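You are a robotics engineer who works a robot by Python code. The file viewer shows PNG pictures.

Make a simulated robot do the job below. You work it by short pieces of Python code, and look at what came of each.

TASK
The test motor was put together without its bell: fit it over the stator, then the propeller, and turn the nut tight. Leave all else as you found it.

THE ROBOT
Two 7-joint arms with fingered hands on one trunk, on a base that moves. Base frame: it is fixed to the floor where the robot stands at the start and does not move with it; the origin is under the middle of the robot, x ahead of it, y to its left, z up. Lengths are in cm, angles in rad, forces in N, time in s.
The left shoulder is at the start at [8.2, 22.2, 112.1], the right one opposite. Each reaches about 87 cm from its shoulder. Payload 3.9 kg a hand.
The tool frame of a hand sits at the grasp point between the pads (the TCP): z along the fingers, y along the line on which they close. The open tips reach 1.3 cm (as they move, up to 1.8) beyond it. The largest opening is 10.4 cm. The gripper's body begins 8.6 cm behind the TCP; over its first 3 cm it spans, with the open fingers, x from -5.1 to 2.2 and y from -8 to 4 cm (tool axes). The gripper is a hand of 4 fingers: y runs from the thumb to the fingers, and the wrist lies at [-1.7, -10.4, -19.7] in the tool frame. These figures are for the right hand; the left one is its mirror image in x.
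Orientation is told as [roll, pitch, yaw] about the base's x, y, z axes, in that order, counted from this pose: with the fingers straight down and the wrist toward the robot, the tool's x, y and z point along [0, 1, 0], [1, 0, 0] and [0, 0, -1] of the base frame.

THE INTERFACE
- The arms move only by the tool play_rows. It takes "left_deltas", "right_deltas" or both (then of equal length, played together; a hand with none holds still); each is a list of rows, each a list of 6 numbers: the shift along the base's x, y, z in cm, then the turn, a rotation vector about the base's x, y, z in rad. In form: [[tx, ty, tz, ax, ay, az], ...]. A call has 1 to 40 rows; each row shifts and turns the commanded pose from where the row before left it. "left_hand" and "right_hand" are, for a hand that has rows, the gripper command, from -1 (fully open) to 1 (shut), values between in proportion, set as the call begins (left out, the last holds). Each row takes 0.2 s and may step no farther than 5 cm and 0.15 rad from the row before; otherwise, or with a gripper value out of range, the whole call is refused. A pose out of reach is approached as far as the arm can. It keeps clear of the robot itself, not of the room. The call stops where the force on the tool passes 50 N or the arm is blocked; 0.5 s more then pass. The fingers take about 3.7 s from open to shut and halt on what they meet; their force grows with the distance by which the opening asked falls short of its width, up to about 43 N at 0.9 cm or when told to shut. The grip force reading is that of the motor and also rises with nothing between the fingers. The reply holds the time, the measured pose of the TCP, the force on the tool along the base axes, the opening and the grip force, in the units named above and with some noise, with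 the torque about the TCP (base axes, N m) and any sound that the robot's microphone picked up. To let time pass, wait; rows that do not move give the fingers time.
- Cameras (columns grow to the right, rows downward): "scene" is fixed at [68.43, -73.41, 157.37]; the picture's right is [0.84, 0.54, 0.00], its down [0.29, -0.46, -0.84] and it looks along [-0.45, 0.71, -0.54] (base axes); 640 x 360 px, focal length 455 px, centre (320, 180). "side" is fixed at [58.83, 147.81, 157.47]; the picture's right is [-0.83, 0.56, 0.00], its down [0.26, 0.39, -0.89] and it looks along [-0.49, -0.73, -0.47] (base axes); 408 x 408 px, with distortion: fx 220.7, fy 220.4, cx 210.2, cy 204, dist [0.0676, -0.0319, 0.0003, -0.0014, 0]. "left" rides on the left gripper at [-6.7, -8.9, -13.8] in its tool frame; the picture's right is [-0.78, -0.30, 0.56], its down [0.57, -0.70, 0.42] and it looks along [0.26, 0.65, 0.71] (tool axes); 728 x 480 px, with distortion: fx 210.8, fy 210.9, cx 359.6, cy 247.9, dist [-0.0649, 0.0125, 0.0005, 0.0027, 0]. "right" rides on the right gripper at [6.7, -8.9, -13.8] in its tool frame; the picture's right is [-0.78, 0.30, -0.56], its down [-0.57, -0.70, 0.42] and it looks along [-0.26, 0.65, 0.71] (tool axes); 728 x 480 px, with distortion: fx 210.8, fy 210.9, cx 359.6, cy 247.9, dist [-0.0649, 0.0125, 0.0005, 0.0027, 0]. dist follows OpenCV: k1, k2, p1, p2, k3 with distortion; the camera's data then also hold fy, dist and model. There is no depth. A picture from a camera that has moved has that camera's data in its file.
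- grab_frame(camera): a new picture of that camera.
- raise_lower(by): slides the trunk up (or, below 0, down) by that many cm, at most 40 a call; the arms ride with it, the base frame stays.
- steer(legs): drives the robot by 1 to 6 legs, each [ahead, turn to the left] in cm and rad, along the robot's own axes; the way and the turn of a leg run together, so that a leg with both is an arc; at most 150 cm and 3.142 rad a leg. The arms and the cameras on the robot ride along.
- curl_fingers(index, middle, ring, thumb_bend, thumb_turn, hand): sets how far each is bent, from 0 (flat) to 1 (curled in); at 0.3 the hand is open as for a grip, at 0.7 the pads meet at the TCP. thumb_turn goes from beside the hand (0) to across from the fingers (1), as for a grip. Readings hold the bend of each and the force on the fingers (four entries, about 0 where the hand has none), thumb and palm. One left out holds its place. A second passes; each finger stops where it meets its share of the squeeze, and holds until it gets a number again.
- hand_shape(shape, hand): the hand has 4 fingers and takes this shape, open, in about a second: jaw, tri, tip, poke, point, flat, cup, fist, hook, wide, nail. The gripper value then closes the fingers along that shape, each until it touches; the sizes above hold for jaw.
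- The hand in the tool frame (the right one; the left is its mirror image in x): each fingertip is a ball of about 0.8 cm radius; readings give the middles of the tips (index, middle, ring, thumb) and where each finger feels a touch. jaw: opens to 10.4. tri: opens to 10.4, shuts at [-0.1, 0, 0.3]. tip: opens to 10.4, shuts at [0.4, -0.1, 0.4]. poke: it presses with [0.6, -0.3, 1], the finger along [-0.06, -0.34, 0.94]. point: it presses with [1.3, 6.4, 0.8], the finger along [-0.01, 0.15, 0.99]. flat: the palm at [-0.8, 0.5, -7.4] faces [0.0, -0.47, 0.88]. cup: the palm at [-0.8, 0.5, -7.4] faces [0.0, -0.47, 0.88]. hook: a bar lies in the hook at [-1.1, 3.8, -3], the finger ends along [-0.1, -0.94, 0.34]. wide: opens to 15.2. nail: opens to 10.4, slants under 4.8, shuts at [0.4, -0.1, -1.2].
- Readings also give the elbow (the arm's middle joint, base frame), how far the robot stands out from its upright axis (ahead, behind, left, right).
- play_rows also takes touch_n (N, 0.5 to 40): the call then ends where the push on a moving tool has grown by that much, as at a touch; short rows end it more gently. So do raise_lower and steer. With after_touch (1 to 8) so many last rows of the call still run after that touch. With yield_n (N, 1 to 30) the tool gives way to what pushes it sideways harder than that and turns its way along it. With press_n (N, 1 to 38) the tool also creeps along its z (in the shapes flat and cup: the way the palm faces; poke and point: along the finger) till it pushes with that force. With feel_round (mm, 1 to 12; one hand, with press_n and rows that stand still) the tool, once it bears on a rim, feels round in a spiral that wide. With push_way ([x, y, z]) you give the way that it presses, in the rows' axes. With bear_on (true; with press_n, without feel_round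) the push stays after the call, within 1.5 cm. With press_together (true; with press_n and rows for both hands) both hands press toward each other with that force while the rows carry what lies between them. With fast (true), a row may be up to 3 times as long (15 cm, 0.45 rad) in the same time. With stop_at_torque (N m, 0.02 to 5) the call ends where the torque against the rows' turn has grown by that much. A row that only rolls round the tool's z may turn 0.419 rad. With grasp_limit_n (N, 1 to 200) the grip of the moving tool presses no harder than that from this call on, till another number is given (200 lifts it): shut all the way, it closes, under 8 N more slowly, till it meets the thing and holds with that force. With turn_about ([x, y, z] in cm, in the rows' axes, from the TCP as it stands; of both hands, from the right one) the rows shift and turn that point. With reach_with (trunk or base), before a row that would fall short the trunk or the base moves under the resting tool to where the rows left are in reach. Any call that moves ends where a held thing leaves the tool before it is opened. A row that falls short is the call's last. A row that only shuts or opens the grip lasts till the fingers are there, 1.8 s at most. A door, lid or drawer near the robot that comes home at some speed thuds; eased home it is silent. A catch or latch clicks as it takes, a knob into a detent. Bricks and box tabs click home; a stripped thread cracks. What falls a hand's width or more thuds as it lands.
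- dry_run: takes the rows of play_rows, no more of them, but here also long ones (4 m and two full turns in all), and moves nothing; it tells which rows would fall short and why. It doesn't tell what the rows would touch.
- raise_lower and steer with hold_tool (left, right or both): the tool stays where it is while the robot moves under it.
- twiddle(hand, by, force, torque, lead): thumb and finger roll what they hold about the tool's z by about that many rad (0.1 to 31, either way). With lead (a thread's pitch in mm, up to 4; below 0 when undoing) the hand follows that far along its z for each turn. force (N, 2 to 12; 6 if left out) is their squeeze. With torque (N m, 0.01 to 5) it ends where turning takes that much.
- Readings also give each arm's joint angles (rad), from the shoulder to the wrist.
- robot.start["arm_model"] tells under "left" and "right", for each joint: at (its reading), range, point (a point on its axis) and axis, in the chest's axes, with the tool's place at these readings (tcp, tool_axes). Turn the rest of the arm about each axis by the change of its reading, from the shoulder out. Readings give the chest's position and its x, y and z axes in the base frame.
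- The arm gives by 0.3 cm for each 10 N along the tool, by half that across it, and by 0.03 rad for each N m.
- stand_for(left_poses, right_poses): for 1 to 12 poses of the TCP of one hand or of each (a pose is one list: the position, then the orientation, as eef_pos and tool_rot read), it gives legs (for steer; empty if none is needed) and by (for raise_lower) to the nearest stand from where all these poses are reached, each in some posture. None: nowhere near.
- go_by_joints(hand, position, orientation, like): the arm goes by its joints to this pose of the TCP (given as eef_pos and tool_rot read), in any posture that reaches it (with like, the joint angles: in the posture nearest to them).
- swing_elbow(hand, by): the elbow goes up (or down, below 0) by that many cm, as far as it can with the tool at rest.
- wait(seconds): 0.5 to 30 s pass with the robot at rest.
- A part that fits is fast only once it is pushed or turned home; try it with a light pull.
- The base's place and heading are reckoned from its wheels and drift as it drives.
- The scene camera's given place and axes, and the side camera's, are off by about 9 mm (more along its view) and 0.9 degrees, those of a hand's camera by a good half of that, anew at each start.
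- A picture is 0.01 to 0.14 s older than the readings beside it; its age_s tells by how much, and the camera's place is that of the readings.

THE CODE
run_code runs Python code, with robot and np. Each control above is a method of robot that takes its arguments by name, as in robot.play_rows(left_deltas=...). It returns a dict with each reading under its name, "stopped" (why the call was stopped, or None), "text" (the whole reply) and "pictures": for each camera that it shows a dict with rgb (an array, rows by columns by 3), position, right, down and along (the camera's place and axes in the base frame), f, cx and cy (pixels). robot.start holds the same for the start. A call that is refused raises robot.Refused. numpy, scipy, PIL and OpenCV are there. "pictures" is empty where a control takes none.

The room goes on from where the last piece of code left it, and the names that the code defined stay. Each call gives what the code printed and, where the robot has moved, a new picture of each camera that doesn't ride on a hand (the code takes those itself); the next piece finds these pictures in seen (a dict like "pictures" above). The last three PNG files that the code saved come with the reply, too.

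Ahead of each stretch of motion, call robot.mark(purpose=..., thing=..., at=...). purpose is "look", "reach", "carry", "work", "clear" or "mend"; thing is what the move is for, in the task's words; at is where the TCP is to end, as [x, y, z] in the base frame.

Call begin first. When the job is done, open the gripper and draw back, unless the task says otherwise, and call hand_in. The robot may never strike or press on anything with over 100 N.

Request:
begin()

```text
The code runs in /workdir/runs/start0.
t: 0.0
left_eef_pos: [53.52, 32.61, 107.81]
left_tool_rot: [0.001, -0.001, -0.001]
left_wrist_force: [-0.2, -0.9, 0.4]
left_moment: [-0.01, 0.02, -0.01]
left_gripper_width: 10.37
left_gripper_force: 0.0
left_shape: jaw
left_bend: [0.3, 0.3, 0.3, 0.3, 0.98]
left_finger forces: [0.1, 0.1, 0.1, 0.0, 0.0, 0.0]
left_fingertips: [[-1.17, 5.99, 0.35], [1.07, 5.96, 0.38], [3.49, 5.97, 0.05], [0.03, -5.93, 0.09]]
left_joint angles: [0.616, 0.801, 0.133, 2.129, 0.84, -2.009, 0.48]
left_elbow: [25.12, 41.31, 98.03]
right_eef_pos: [56.45, -22.28, 108.8]
right_tool_rot: [-0.001, 0.0, 0.001]
right_wrist_force: [0.3, -1.4, 0.3]
right_moment: [-0.04, 0.01, 0.03]
right_gripper_width: 10.35
right_gripper_force: 0.0
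right_shape: jaw
right_bend: [0.3, 0.3, 0.3, 0.3, 0.98]
right_finger forces: [0.1, 0.0, 0.0, 0.0, 0.0, 0.0]
right_fingertips: [[1.22, 5.92, 0.32], [-1.14, 6.05, 0.37], [-3.47, 5.86, -0.02], [0.06, -6.0, 0.09]]
right_joint angles: [1.173, 1.403, -0.651, 1.785, -1.775, 1.459, -2.496]
right_elbow: [23.33, -46.73, 116.99]
trunk travel left (down, up): [-57.0, 37.0]
robot x, y, heading: [0.03, -0.22, -0.007]
stands out: [64.1, 23.5, 49.2, 53.9]
chest position: [-0.02, 0.11, 111.69]
chest axes: [[1.0, 0.0, -0.0002], [0.0, 1.0, 0.0], [0.0002, 0.0, 1.0]]
at 0 s; pictures: scene, side
```

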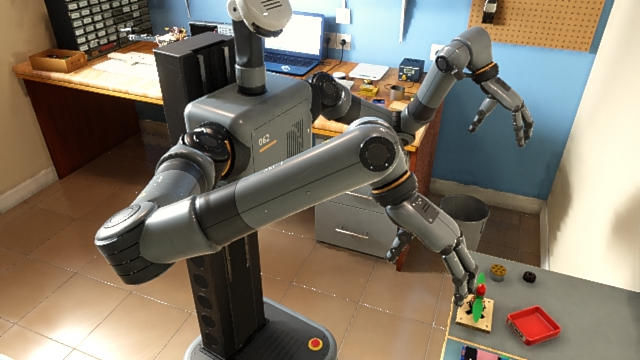

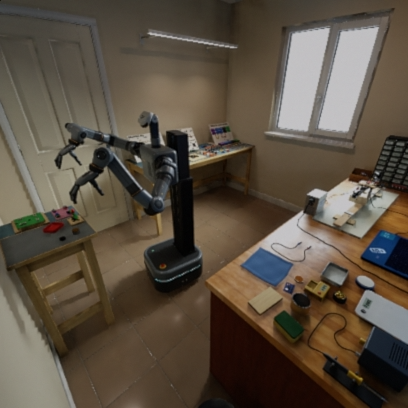

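```python
from PIL import Image
import cv2, os
print(robot.start.keys())
print(robot.start['pictures'].keys())
P={}
for c in ['scene','side','left','right']:
    r=robot.grab_frame(camera=c)
    p=r['pictures'][c]; P[c]=p
    print(c,{k:v for k,v in p.items() if k!='rgb'})
def crop(p,box,s,name):
    im=Image.fromarray(p['rgb'] if isinstance(p,dict) else p).crop(box)
    im=im.resize((im.width*s,im.height*s),Image.BICUBIC); im.save(name)
crop(P['scene'],(430,240,620,360),6,'a.png')
crop(P['left'],(0,0,728,480),2,'b.png')
crop(P['right'],(0,0,728,480),2,'c.png')
print(robot.start['arm_model'])
```

```text
dict_keys(['stopped', 'text', 't', 'left_eef_pos', 'left_tool_rot', 'left_wrist_force', 'left_moment', 'left_gripper_width', 'left_gripper_force', 'left_shape', 'left_bend', 'left_finger forces', 'left_fingertips', 'left_joint angles', 'left_elbow', 'right_eef_pos', 'right_tool_rot', 'right_wrist_force', 'right_moment', 'right_gripper_width', 'right_gripper_force', 'right_shape', 'right_bend', 'right_finger forces', 'right_fingertips', 'right_joint angles', 'right_elbow', 'trunk travel left (down, up)', 'robot x, y, heading', 'stands out', 'chest position', 'chest axes', 'pictures', 'arm_model'])
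dict_keys(['scene', 'right', 'left', 'side'])
scene {'position': array([ 68.43, -73.41, 157.37]), 'right': array([0.8446, 0.5354, 0.    ]), 'down': array([ 0.2907, -0.4585, -0.8398]), 'along': array([-0.4497,  0.7093, -0.5428]), 'f': 454.9, 'cx': 320.0, 'cy': 180.0, 'age_s': 0.036}
side {'position': array([ 58.83, 147.81, 157.47]), 'right': array([-0.8305,  0.557 ,  0.    ]), 'down': array([ 0.2593,  0.3866, -0.885 ]), 'along': array([-0.493 , -0.735 , -0.4655]), 'f': 220.7, 'cx': 210.2, 'cy': 204.0, 'fy': 220.4, 'dist': array([ 0.0676, -0.0319,  0.0003, -0.0014,  0.    ]), 'model': 'radial', 'age_s': 0.042}
left {'position': array([ 44.72,  25.86, 121.69]), 'right': array([-0.2954, -0.7763, -0.5569]), 'down': array([-0.7018,  0.5719, -0.4248]), 'along': array([ 0.6482,  0.2653, -0.7137]), 'f': 210.8, 'cx': 359.6, 'cy': 247.9, 'fy': 210.9, 'dist': array([-0.0649,  0.0125,  0.0005,  0.0027,  0.    ]), 'model': 'radial', 'age_s': 0.037}
right {'position': array([ 47.48, -15.48, 122.59]), 'right': array([ 0.2968, -0.7756,  0.5573]), 'down': array([-0.7014, -0.5729, -0.4239]), 'along': array([ 0.648 , -0.2651, -0.714 ]), 'f': 210.8, 'cx': 359.6, 'cy': 247.9, 'fy': 210.9, 'dist': array([-0.0649,  0.0125,  0.0005,  0.0027,  0.    ]), 'model': 'radial', 'age_s': 0.034}
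{'left': {'at': [0.61593, 0.80146, 0.13212, 2.12878, 0.8395, -2.008, 0.47979], 'range': [[-1.15192, 2.96706], [-0.40143, 2.56563], [-2.56563, 2.56563], [0.03491, 2.51327], [-2.86234, 2.86234], [-2.00713, 2.00713], [-3.00197, 3.00197]], 'point': [[6.98, 15.35, 0.01], [8.17, 22.19, 0.37], [12.56, 28.01, -4.33], [25.12, 41.37, -13.41], [31.84, 38.39, -4.82], [43.07, 34.16, 15.94], [46.38, 34.16, 11.55]], 'axis': [[0.0001, -0.9553, -0.2955], [0.8161, -0.1707, 0.5521], [-0.5067, -0.6708, 0.5416], [0.383, -0.7379, -0.5557], [-0.3869, 0.4181, -0.8219], [-0.3686, -0.8871, -0.2778], [-0.6019, 0.0001, 0.7986]], 'slides': [False, False, False, False, False, False, False], 'tcp': [53.52, 32.48, -3.72], 'tool_axes': [[0.0, 1.0, -0.0001], [1.0, 0.0, 0.0001], [0.0001, -0.0001, -1.0]]}, 'right': {'at': [1.17234, 1.40272, -0.65188, 1.78582, -1.77448, 1.45927, -2.49512], 'range': [[-1.15192, 2.96706], [-0.40143, 2.56563], [-2.56563, 2.56563], [0.03491, 2.51327], [-2.86234, 2.86234], [-2.00713, 2.00713], [-3.00197, 3.00197]], 'point': [[6.98, -15.35, 0.01], [8.87, -21.93, 1.21], [12.48, -29.78, 2.05], [23.3, -46.85, 5.25], [32.66, -42.68, 10.03], [45.92, -23.88, 16.8], [49.23, -23.88, 12.41]], 'axis': [[-0.0001, -0.9553, 0.2955], [-0.3879, -0.2724, -0.8806], [0.4157, -0.9043, 0.0966], [-0.4187, -0.096, 0.903], [0.7001, 0.5993, 0.3883], [-0.4818, 0.7978, -0.3625], [0.6017, 0.0005, -0.7987]], 'slides': [False, False, False, False, False, False, False], 'tcp': [56.36, -22.19, -2.86], 'tool_axes': [[-0.0008, 1.0, 0.0], [1.0, 0.0008, -0.0002], [-0.0002, 0.0, -1.0]]}}
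at 0 s; pictures: a.png, b.png, c.png
```

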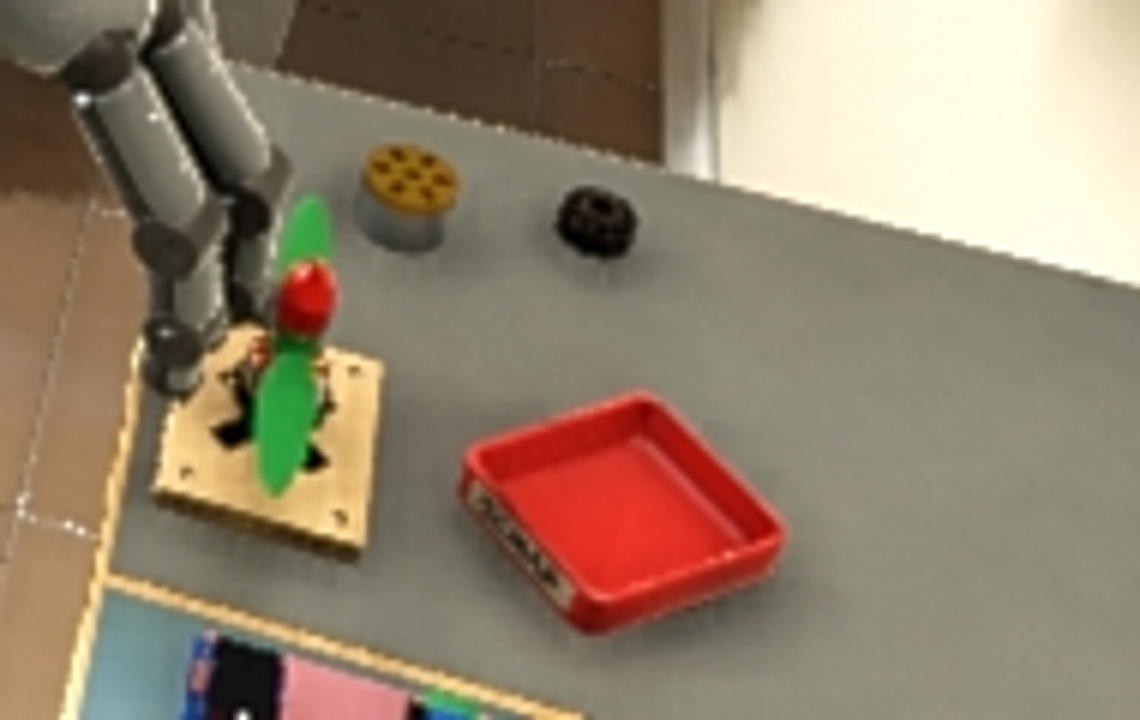

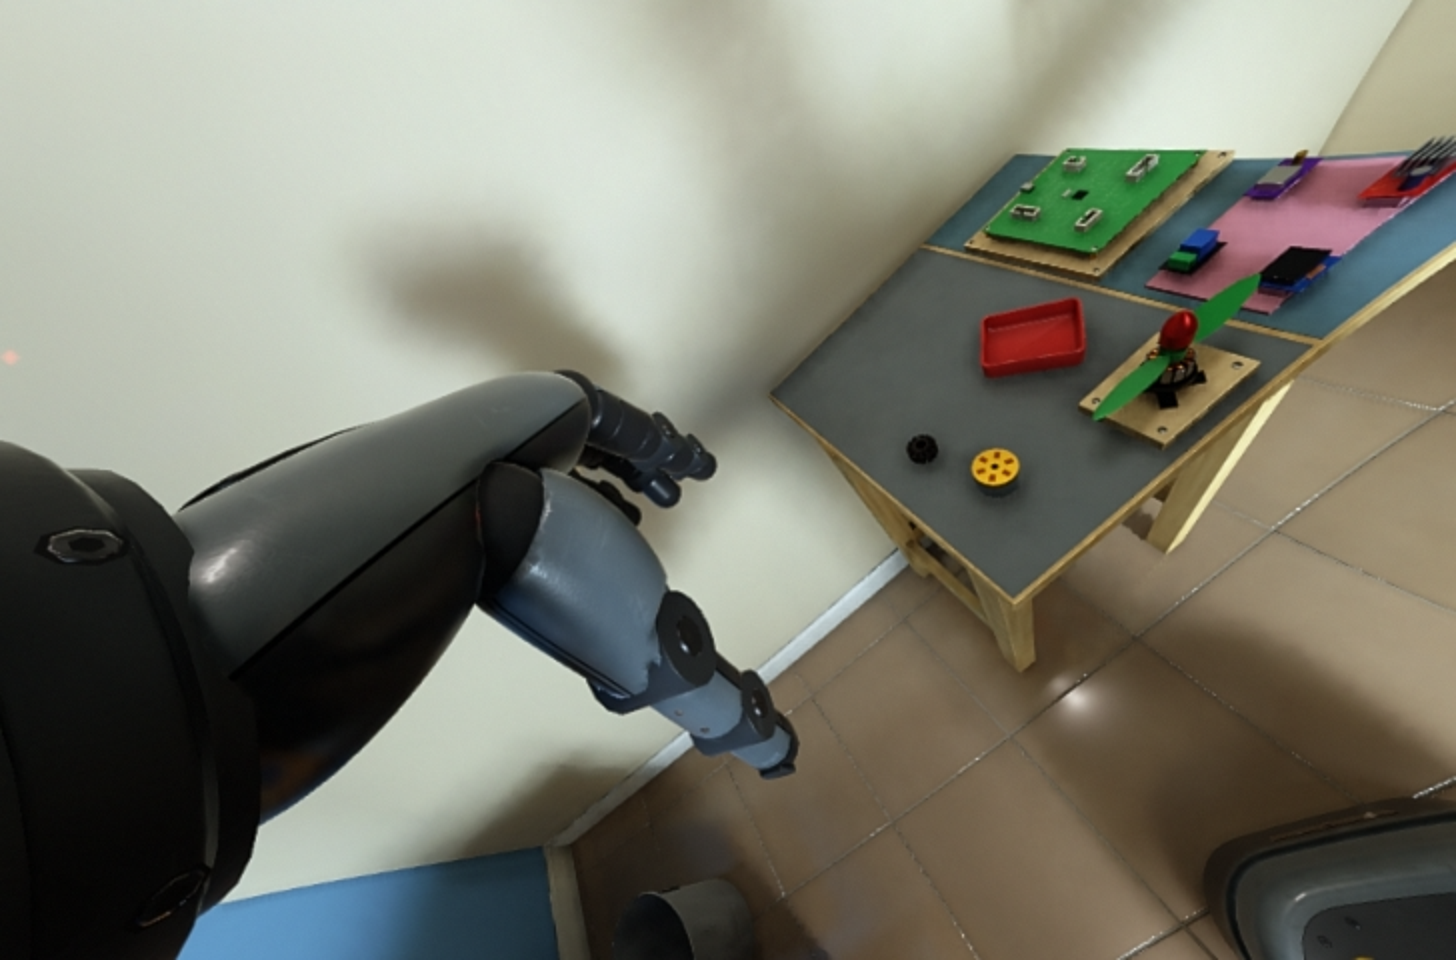

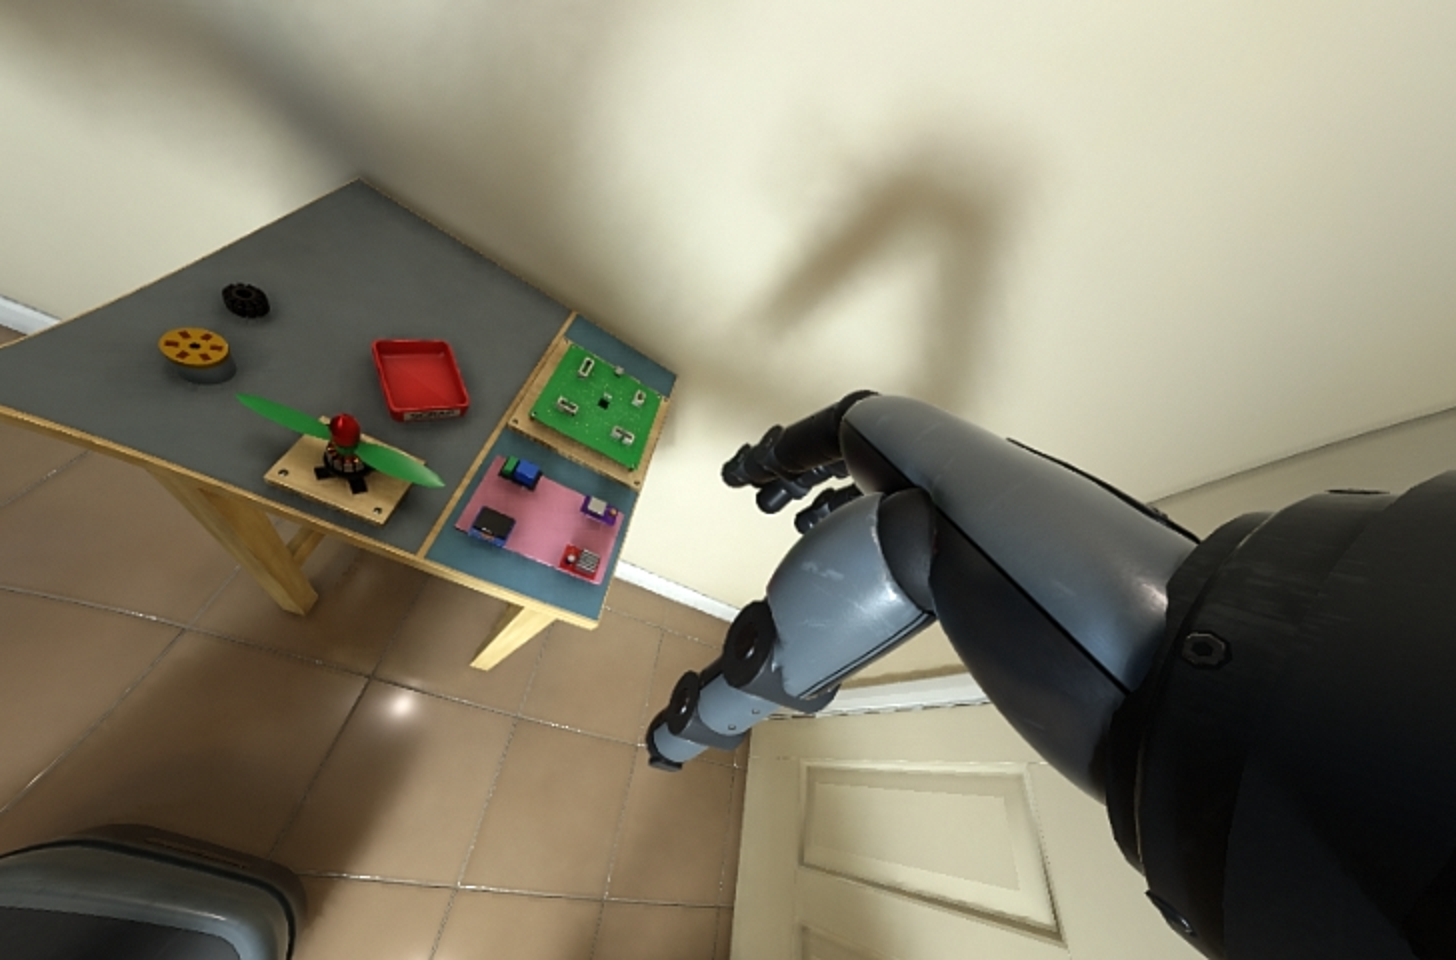

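```python
def avg(c,n=6):
    ims=[]
    for i in range(n):
        p=robot.grab_frame(camera=c)['pictures'][c]
        ims.append(p['rgb'].astype(float))
    p=dict(p); p['rgb']=np.mean(ims,0).round().astype(np.uint8)
    return p
P={c:avg(c) for c in ['scene','side','left','right']}
from PIL import ImageDraw
def crop(p,box,s,name,grid=0,gamma=1,pts=None):
    a=p['rgb'] if isinstance(p,dict) else p
    if gamma!=1: a=(255*(a/255.)**gamma).astype(np.uint8)
    im=Image.fromarray(a).crop(box)
    im=im.resize((im.width*s,im.height*s),Image.LANCZOS)
    d=ImageDraw.Draw(im)
    if grid:
        for x in range((box[0]//grid+1)*grid,box[2],grid):
            X=(x+0.5-box[0])*s; d.line([X,0,X,12],fill=(255,255,0)); d.text((X+2,12),str(x),fill=(255,255,0))
        for y in range((box[1]//grid+1)*grid,box[3],grid):
            Y=(y+0.5-box[1])*s; d.line([0,Y,12,Y],fill=(255,255,0)); d.text((14,Y-4),str(y),fill=(255,255,0))
    if pts is not None:
        for q in pts:
            X=(q[0]+0.5-box[0])*s;Y=(q[1]+0.5-box[1])*s
            d.ellipse([X-1.5,Y-1.5,X+1.5,Y+1.5],fill=(0,255,255))
    im.save(name)
crop(P['scene'],(445,255,545,340),12,'a.png',10,0.8)
crop(P['left'],(520,120,650,230),9,'b.png',10,0.7)
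crop(P['right'],(110,180,230,270),10,'c.png',10,0.7)
```

```text
at 0 s; pictures: a.png, b.png, c.png
```

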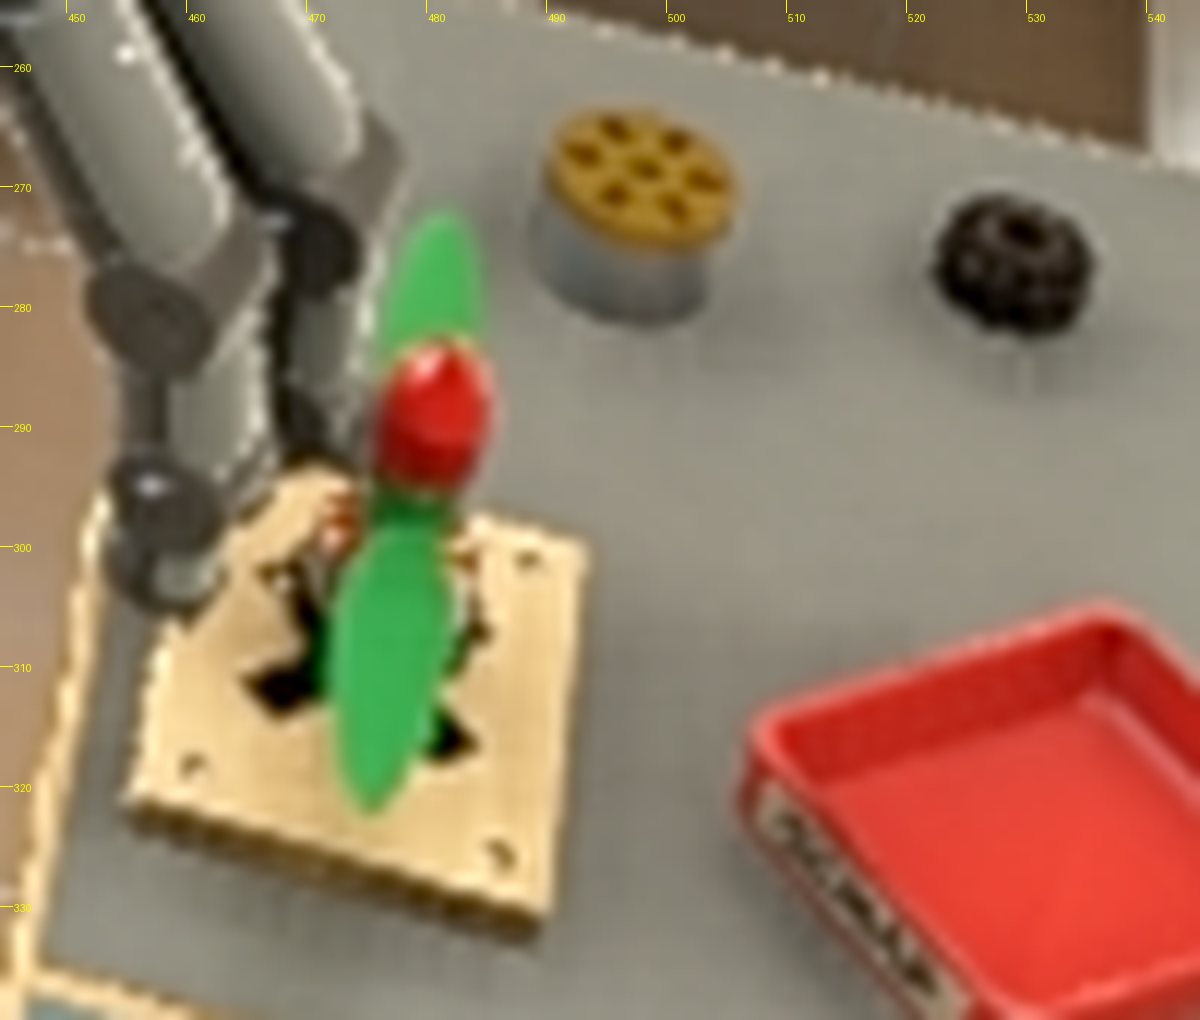

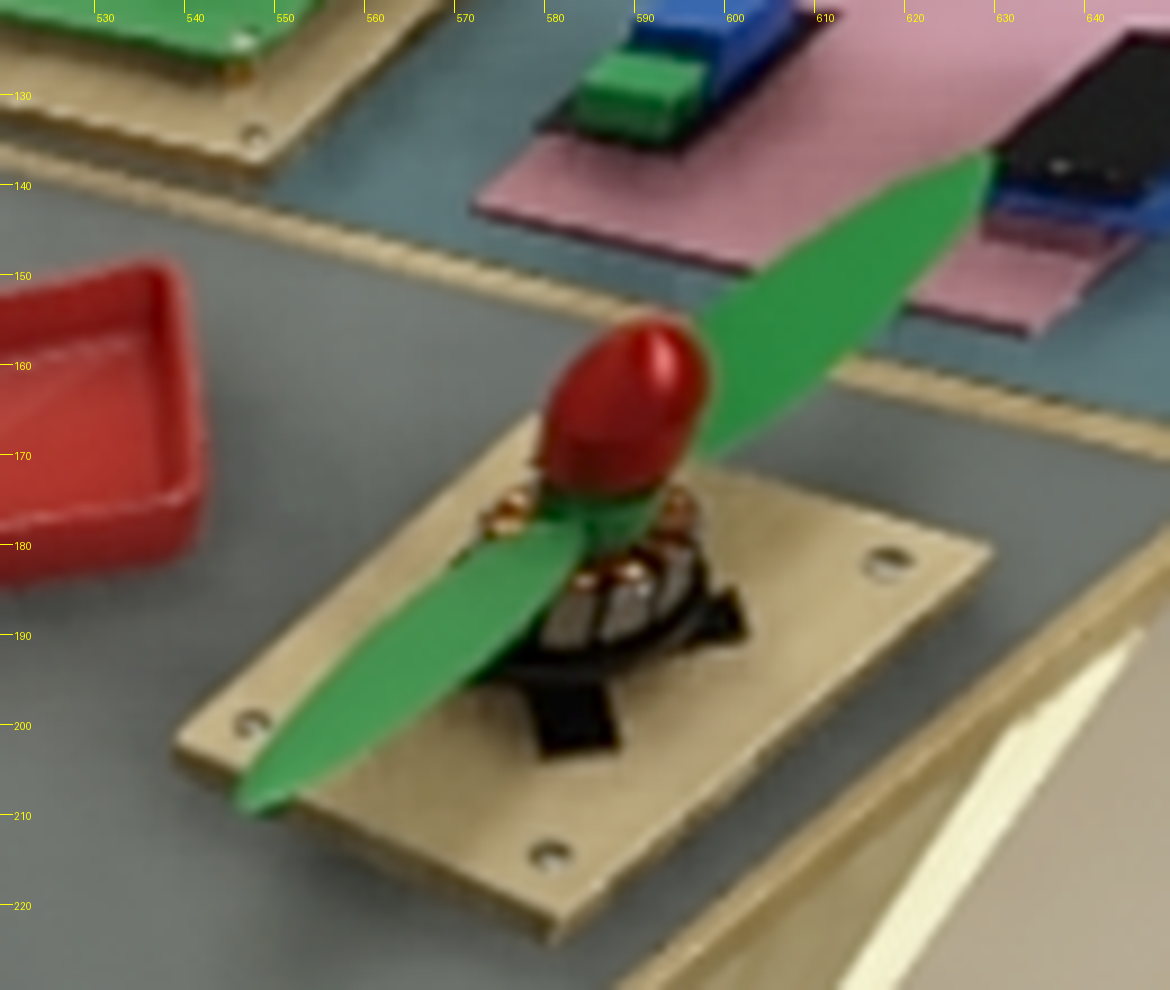

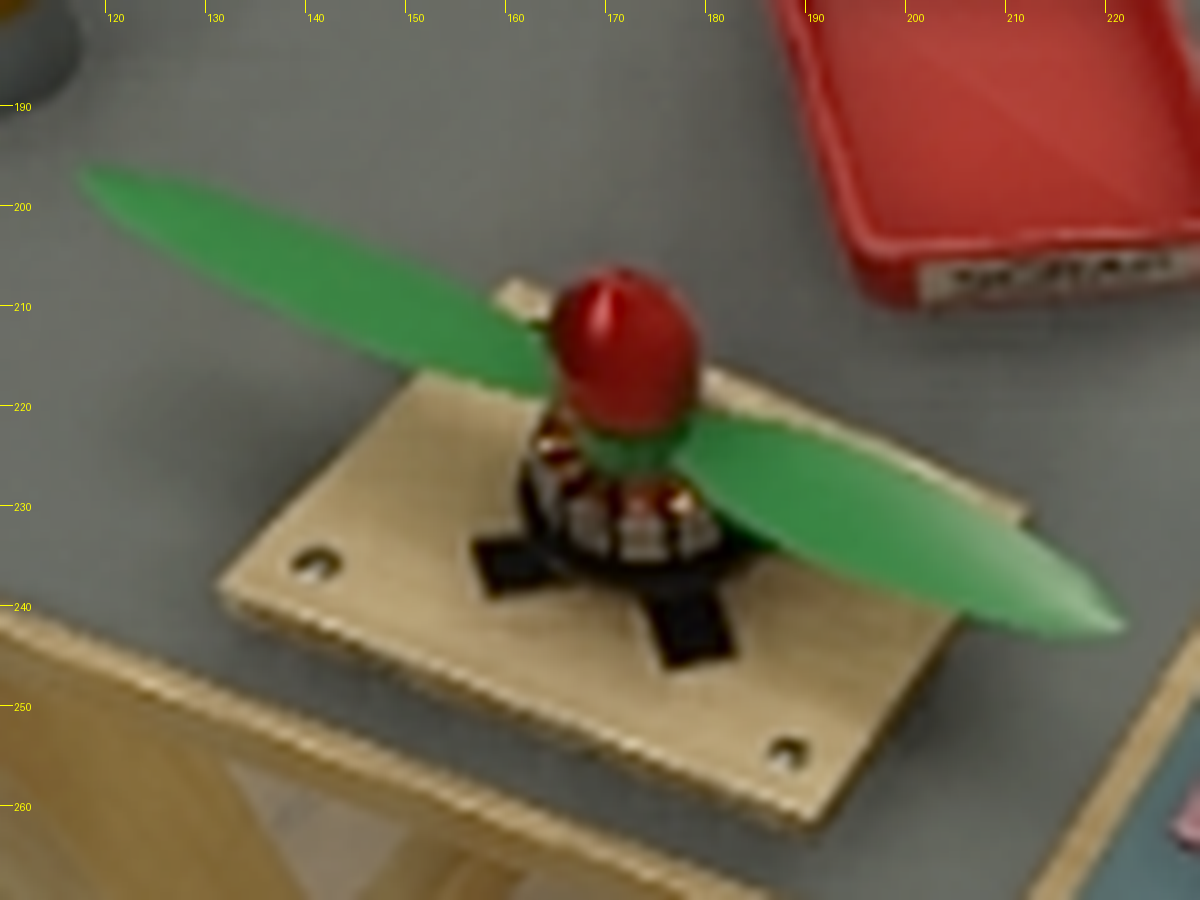

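```python
crop(P['left'],(440,140,560,260),9,'a.png',10,0.7)
crop(P['right'],(70,130,190,220),10,'b.png',10,0.7)
crop(P['side'],(0,195,110,280),10,'c.png',10,0.6)
```

```text
at 0 s; pictures: a.png, b.png, c.png
```

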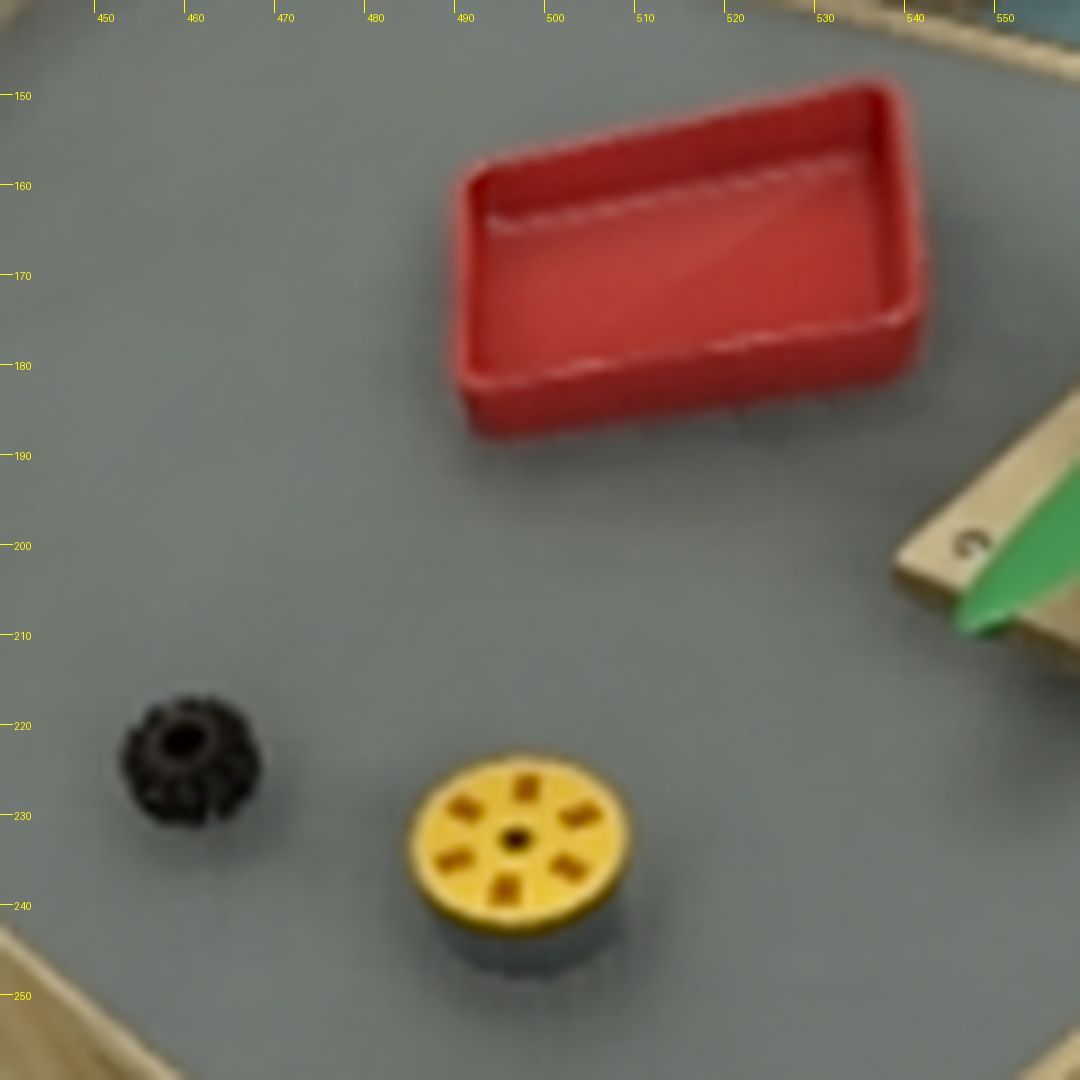

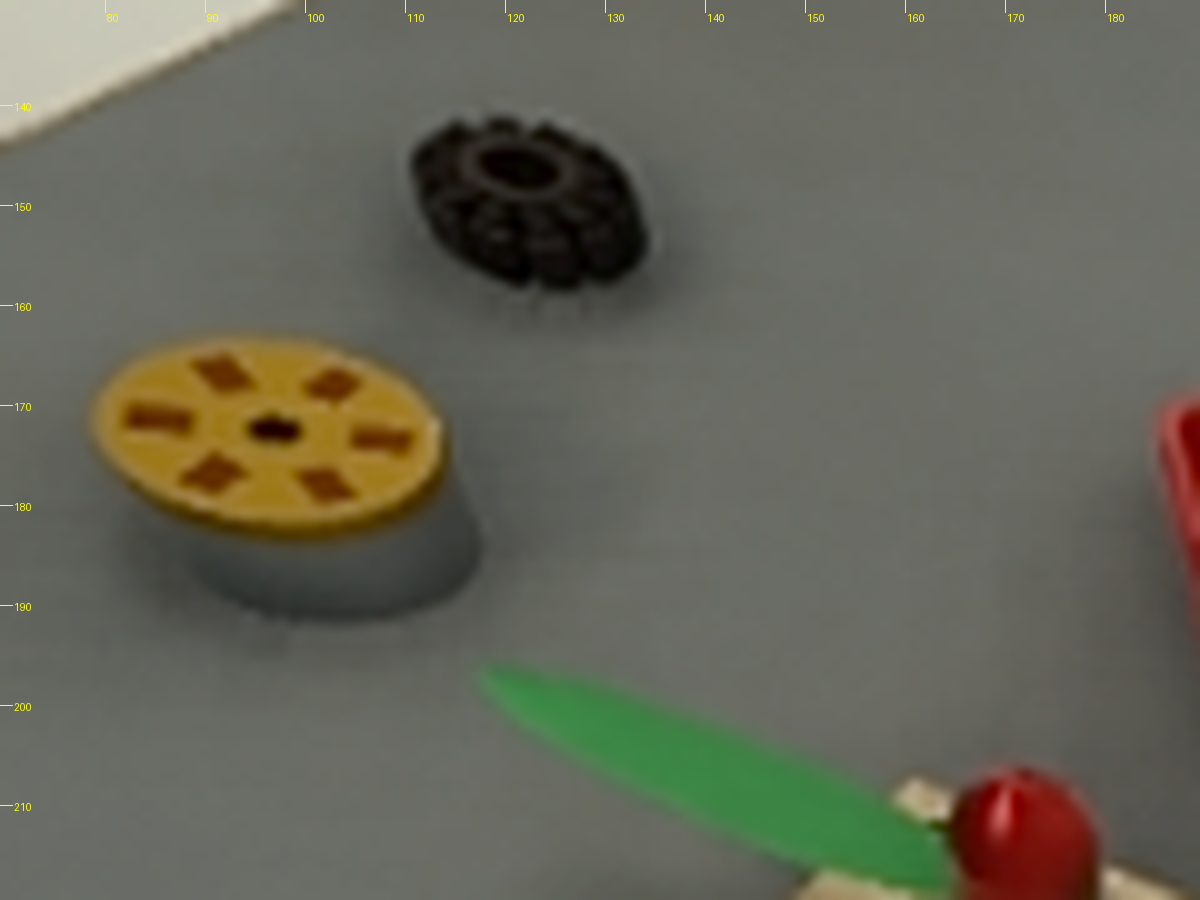

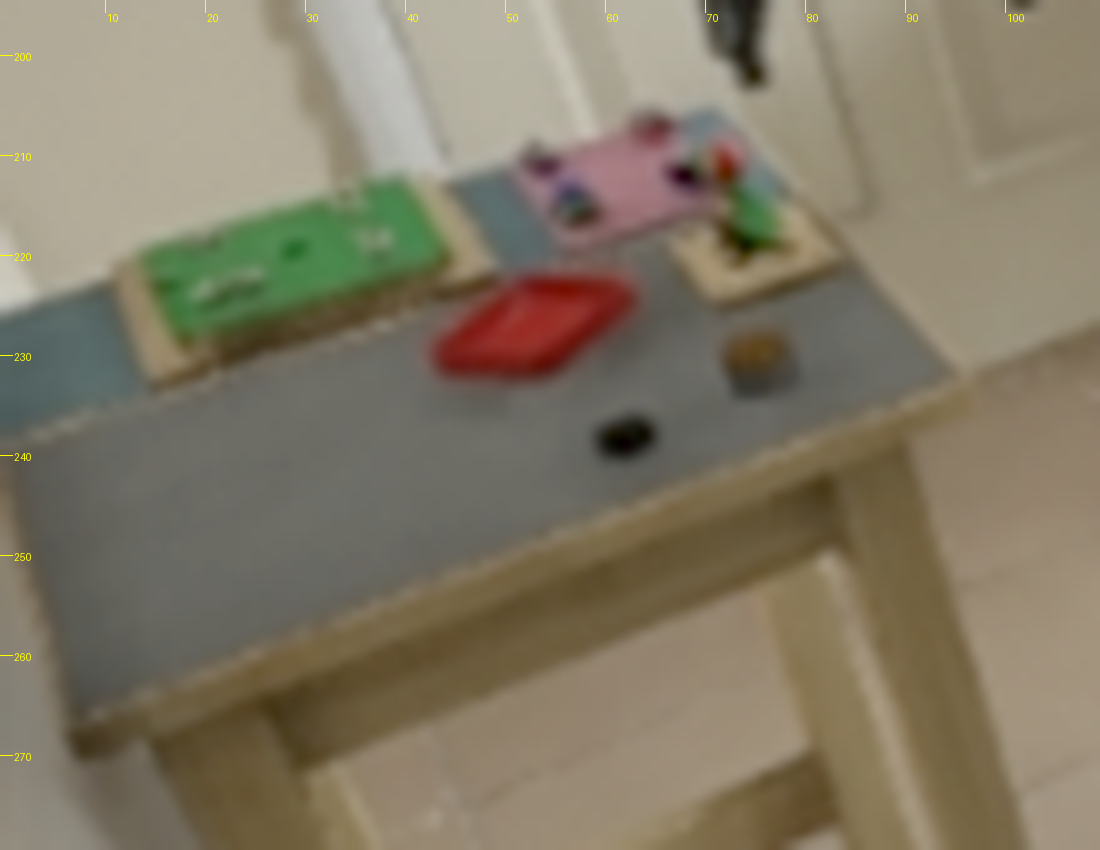

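```python
from scipy.spatial.transform import Rotation as Rot
from scipy.optimize import least_squares
np.set_printoptions(precision=3,suppress=True,linewidth=160)
def camRT(p,d=None):
    R=np.array([p['right'],p['down'],p['along']],float)
    u,_,vt=np.linalg.svd(R); R=u@vt
    t=np.array(p['position'],float)
    if d is not None:
        t=t+R.T@d[:3]; R=Rot.from_rotvec(d[3:]).as_matrix()@R
    return R,t
def proj(p,X,d=None):
    R,t=camRT(p,d); X=np.atleast_2d(X); q=(X-t)@R.T
    x=q[:,0]/q[:,2]; y=q[:,1]/q[:,2]
    k=p.get('dist',np.zeros(5)); r2=x*x+y*y
    f=1+k[0]*r2+k[1]*r2**2+k[4]*r2**3
    xd=x*f+2*k[2]*x*y+k[3]*(r2+2*x*x); yd=y*f+k[2]*(r2+2*y*y)+2*k[3]*x*y
    return np.stack([p['f']*xd+p['cx'],p.get('fy',p['f'])*yd+p['cy']],1)
def ray(p,uv,d=None):
    R,t=camRT(p,d)
    K=np.array([[p['f'],0,p['cx']],[0,p.get('fy',p['f']),p['cy']],[0,0,1]])
    n=cv2.undistortPointsIter(np.array([[uv]],float),K,np.array(p.get('dist',np.zeros(5)),float),None,None,(3,100,1e-9))[0,0]
    v=R.T@np.array([n[0],n[1],1]); return t,v/np.linalg.norm(v)
def tri(rays):
    A=np.zeros((3,3));b=np.zeros(3)
    for t,v in rays:
        M=np.eye(3)-np.outer(v,v);A+=M;b+=M@t
    X=np.linalg.solve(A,b)
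    return X,[float(np.linalg.norm(np.cross(X-t,v))) for t,v in rays]
def onz(p,uv,z,d=None):
    t,v=ray(p,uv,d); return t+v*(z-t[2])/v[2]
S=lambda x,y:(x/12+444.5,y/12+254.5); L=lambda x,y:(x/9+519.5,y/9+119.5); Rr=lambda x,y:(x/10+109.5,y/10+179.5)
obs={'bell':{'scene':(498.3,268.5),'left':(496.8,232.7),'right':(96.9,172.4)},
'burnt':{'scene':(529.6,273.8),'left':(459.8,221.6),'right':(121.3,146.1)},
's_nr':{'scene':(460.7,318.4),'left':(618.2,182.3),'right':(188.2,254.9)},
's_nl':{'left':(580.6,214.7),'right':(141.2,236.0)},
's_fl':{'scene':(488.6,301.2),'left':(547.6,200.1)},
'c_nr':{'scene':(454.8,321.2),'left':(629.9,180.4),'right':(190.9,261.7)},
'c_nl':{'left':(581.2,221.9),'right':(131.1,238.2)},
'c_fl':{'scene':(493.5,299.7),'left':(538.6,201.9),'right':(160.5,207.2)},
'c_fr':{'scene':(490.3,330.8),'right':(212.5,230.5)},
'apex':{'scene':(482,283),'left':(592.6,154.8),'right':(170.7,207)},
'tipL':{'scene':S(445,211),'left':L(238,805),'right':Rr(80,174)},
'tipR':{'scene':S(372,815),'left':L(990,152),'right':Rr(1127,628)},
}
for k,o in obs.items():
    X,e=tri([ray(P[c],uv) for c,uv in o.items()]); print(k,X,np.array(e))
crop(P['left'],(470,60,728,180),6,'a.png',10,0.7)
crop(P['right'],(200,150,345,320),7,'b.png',10,0.7)
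crop(P['scene'],(430,290,580,360),9,'c.png',10,0.8)
```

```text
bell [62.636 14.927 83.066] [1.021 0.56  0.484]
burnt [69.168 17.993 82.432] [1.127 0.681 0.464]
s_nr [59.583 -3.125 81.805] [0.825 0.291 0.564]
s_nl [58.579  4.15  82.063] [0.048 0.048]
s_fl [63.18   4.688 81.555] [0.681 0.681]
c_nr [58.876 -4.233 81.628] [0.974 0.379 0.639]
c_nl [57.624  4.893 81.828] [0.017 0.017]
c_fl [64.025  5.932 81.719] [0.883 0.413 0.492]
c_fr [65.472 -2.918 81.746] [0.709 0.709]
apex [61.452  0.762 89.894] [0.934 0.441 0.526]
tipL [60.092  8.25  85.992] [1.001 0.584 0.446]
tipR [62.838 -6.616 86.2  ] [0.781 0.301 0.502]
at 0 s; pictures: a.png, b.png, c.png
```

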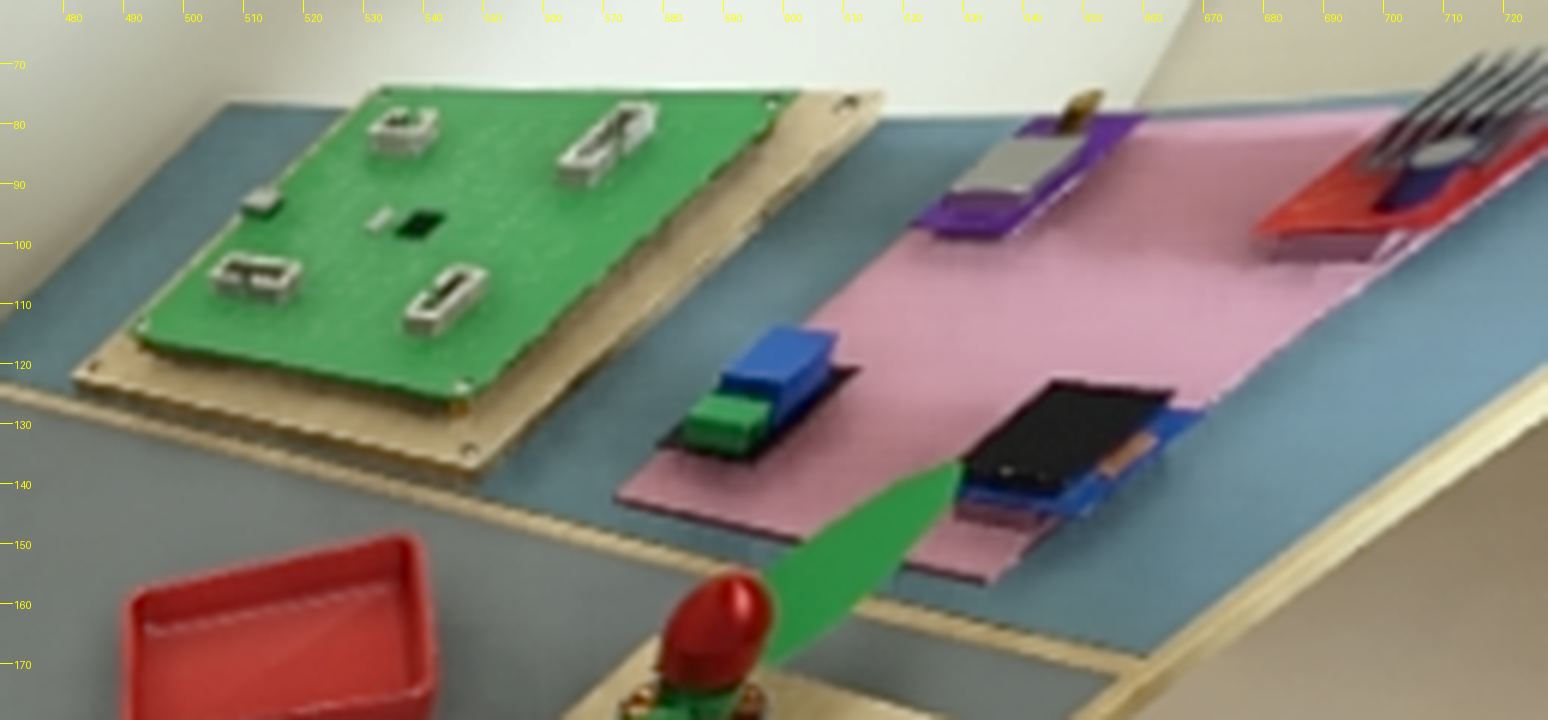

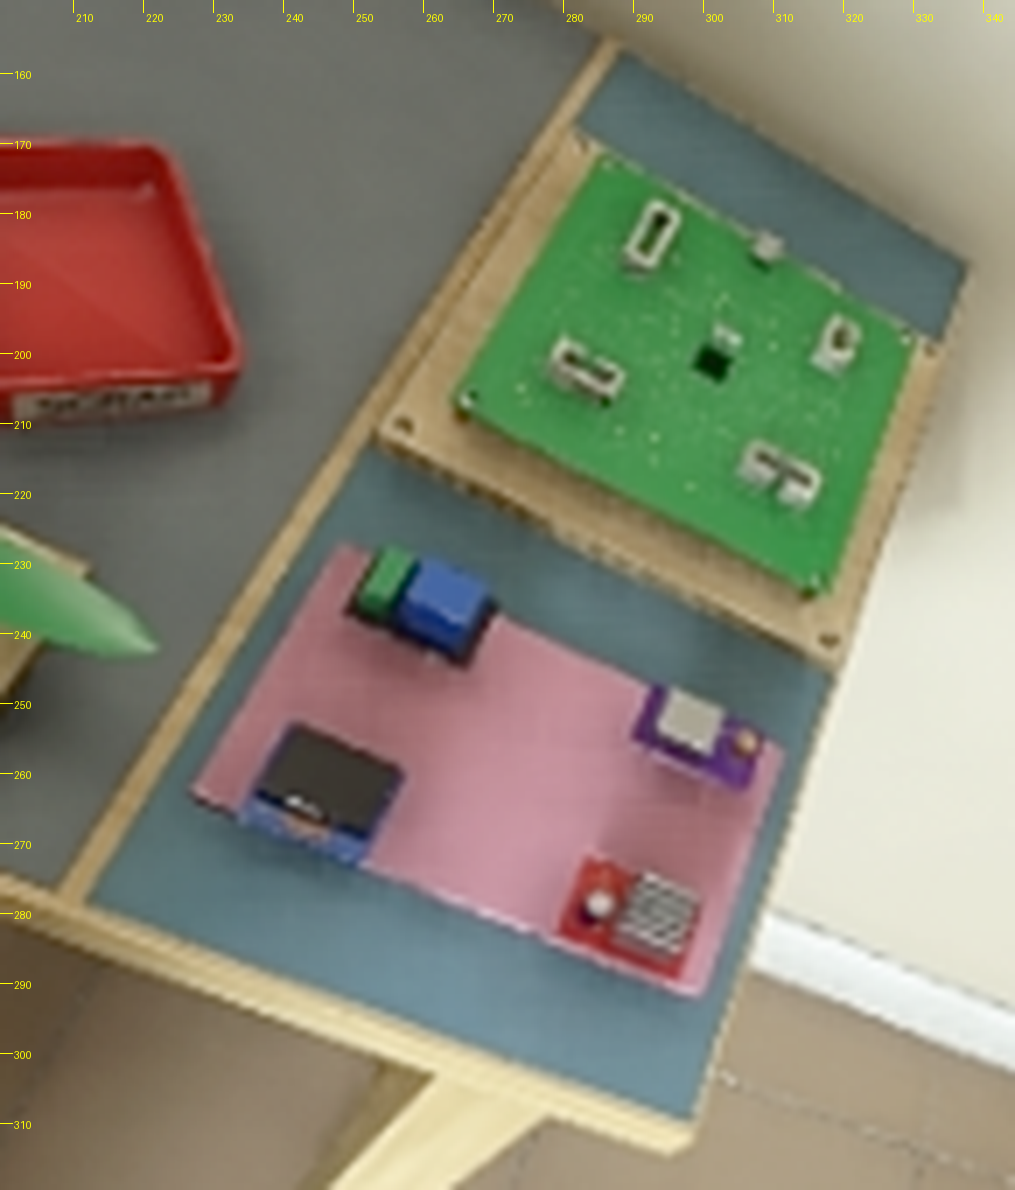

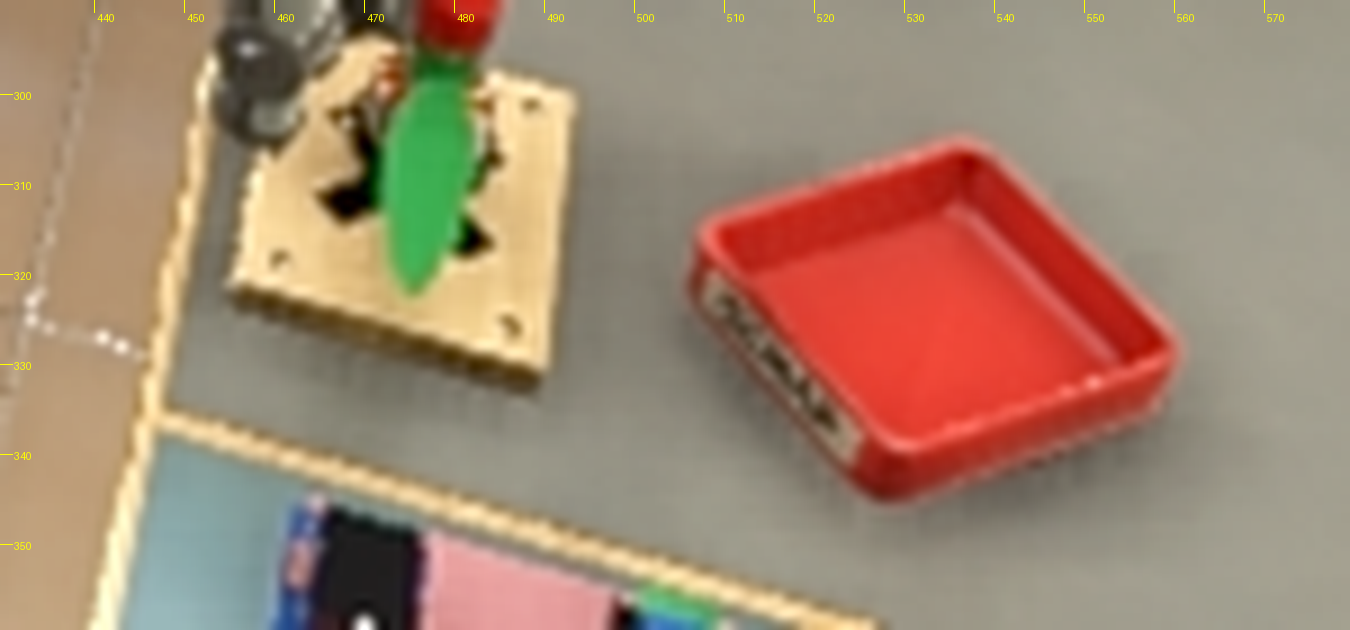

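```python
R0=np.array([[0,1,0],[1,0,0],[0,0,-1.]]).T
def toolR(rpy): return Rot.from_euler('xyz',rpy).as_matrix()@R0
st=robot.start
def tips(r,h): return np.array(r[h+'_eef_pos'])+np.array(r[h+'_fingertips'])@toolR(r[h+'_tool_rot']).T
def ball(p,c,rad,d=None,n=40):
    R,t=camRT(p,d); v=c-t; D=np.linalg.norm(v); v/=D
    a=np.cross(v,[0,0,1.]);a/=np.linalg.norm(a);b=np.cross(v,a)
    th=np.linspace(0,2*np.pi,n,endpoint=False)
    rr=rad*np.sqrt(1-(rad/D)**2)
    return proj(p,c-v*rad*rad/D+rr*(np.outer(np.cos(th),a)+np.outer(np.sin(th),b)),d)
crop(P['left'],(280,190,420,400),6,'a.png',10,0.6,np.vstack([ball(P['left'],c,0.8) for c in tips(st,'left')]))
crop(P['right'],(305,190,445,400),6,'b.png',10,0.6,np.vstack([ball(P['right'],c,0.8) for c in tips(st,'right')]))
crop(P['scene'],(370,90,550,320),6,'c.png',10,0.6,np.vstack([ball(P['scene'],c,0.8,n=14) for h in ['left','right'] for c in tips(st,h)]))
r=robot.grab_frame(camera='left'); print(r.keys()); print(r['text'])
print(robot.dry_run(left_deltas=[[8,-32,-10,0,0,-0.3],[0,0,-10,0,0,0]])['text'])
print(robot.dry_run(left_deltas=[[8,-32,-10,0,0,0.18],[0,0,-10,0,0,0]])['text'])
print(robot.dry_run(right_deltas=[[5,23,-10,0,0,0.18],[0,0,-12,0,0,0]])['text'])
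```

```text
dict_keys(['stopped', 'text', 'taken', 'pictures'])
taken
every row is in reach
left fingertips at the last pose, as now bent (base frame): [[66.8, -2.4, 87.7], [67.6, -0.2, 87.6], [68.3, 2.0, 88.0], [55.8, 2.2, 87.9]]
every row is in reach
left fingertips at the last pose, as now bent (base frame): [[67.6, 0.4, 87.7], [67.2, 2.6, 87.6], [66.8, 5.0, 88.0], [55.6, -0.6, 87.9]]
every row is in reach
right fingertips at the last pose, as now bent (base frame): [[67.0, 3.1, 86.5], [67.5, 0.8, 86.4], [67.8, -1.6, 86.8], [55.5, -0.3, 86.7]]
at 0 s; pictures: scene, side, a.png, b.png, c.png
```

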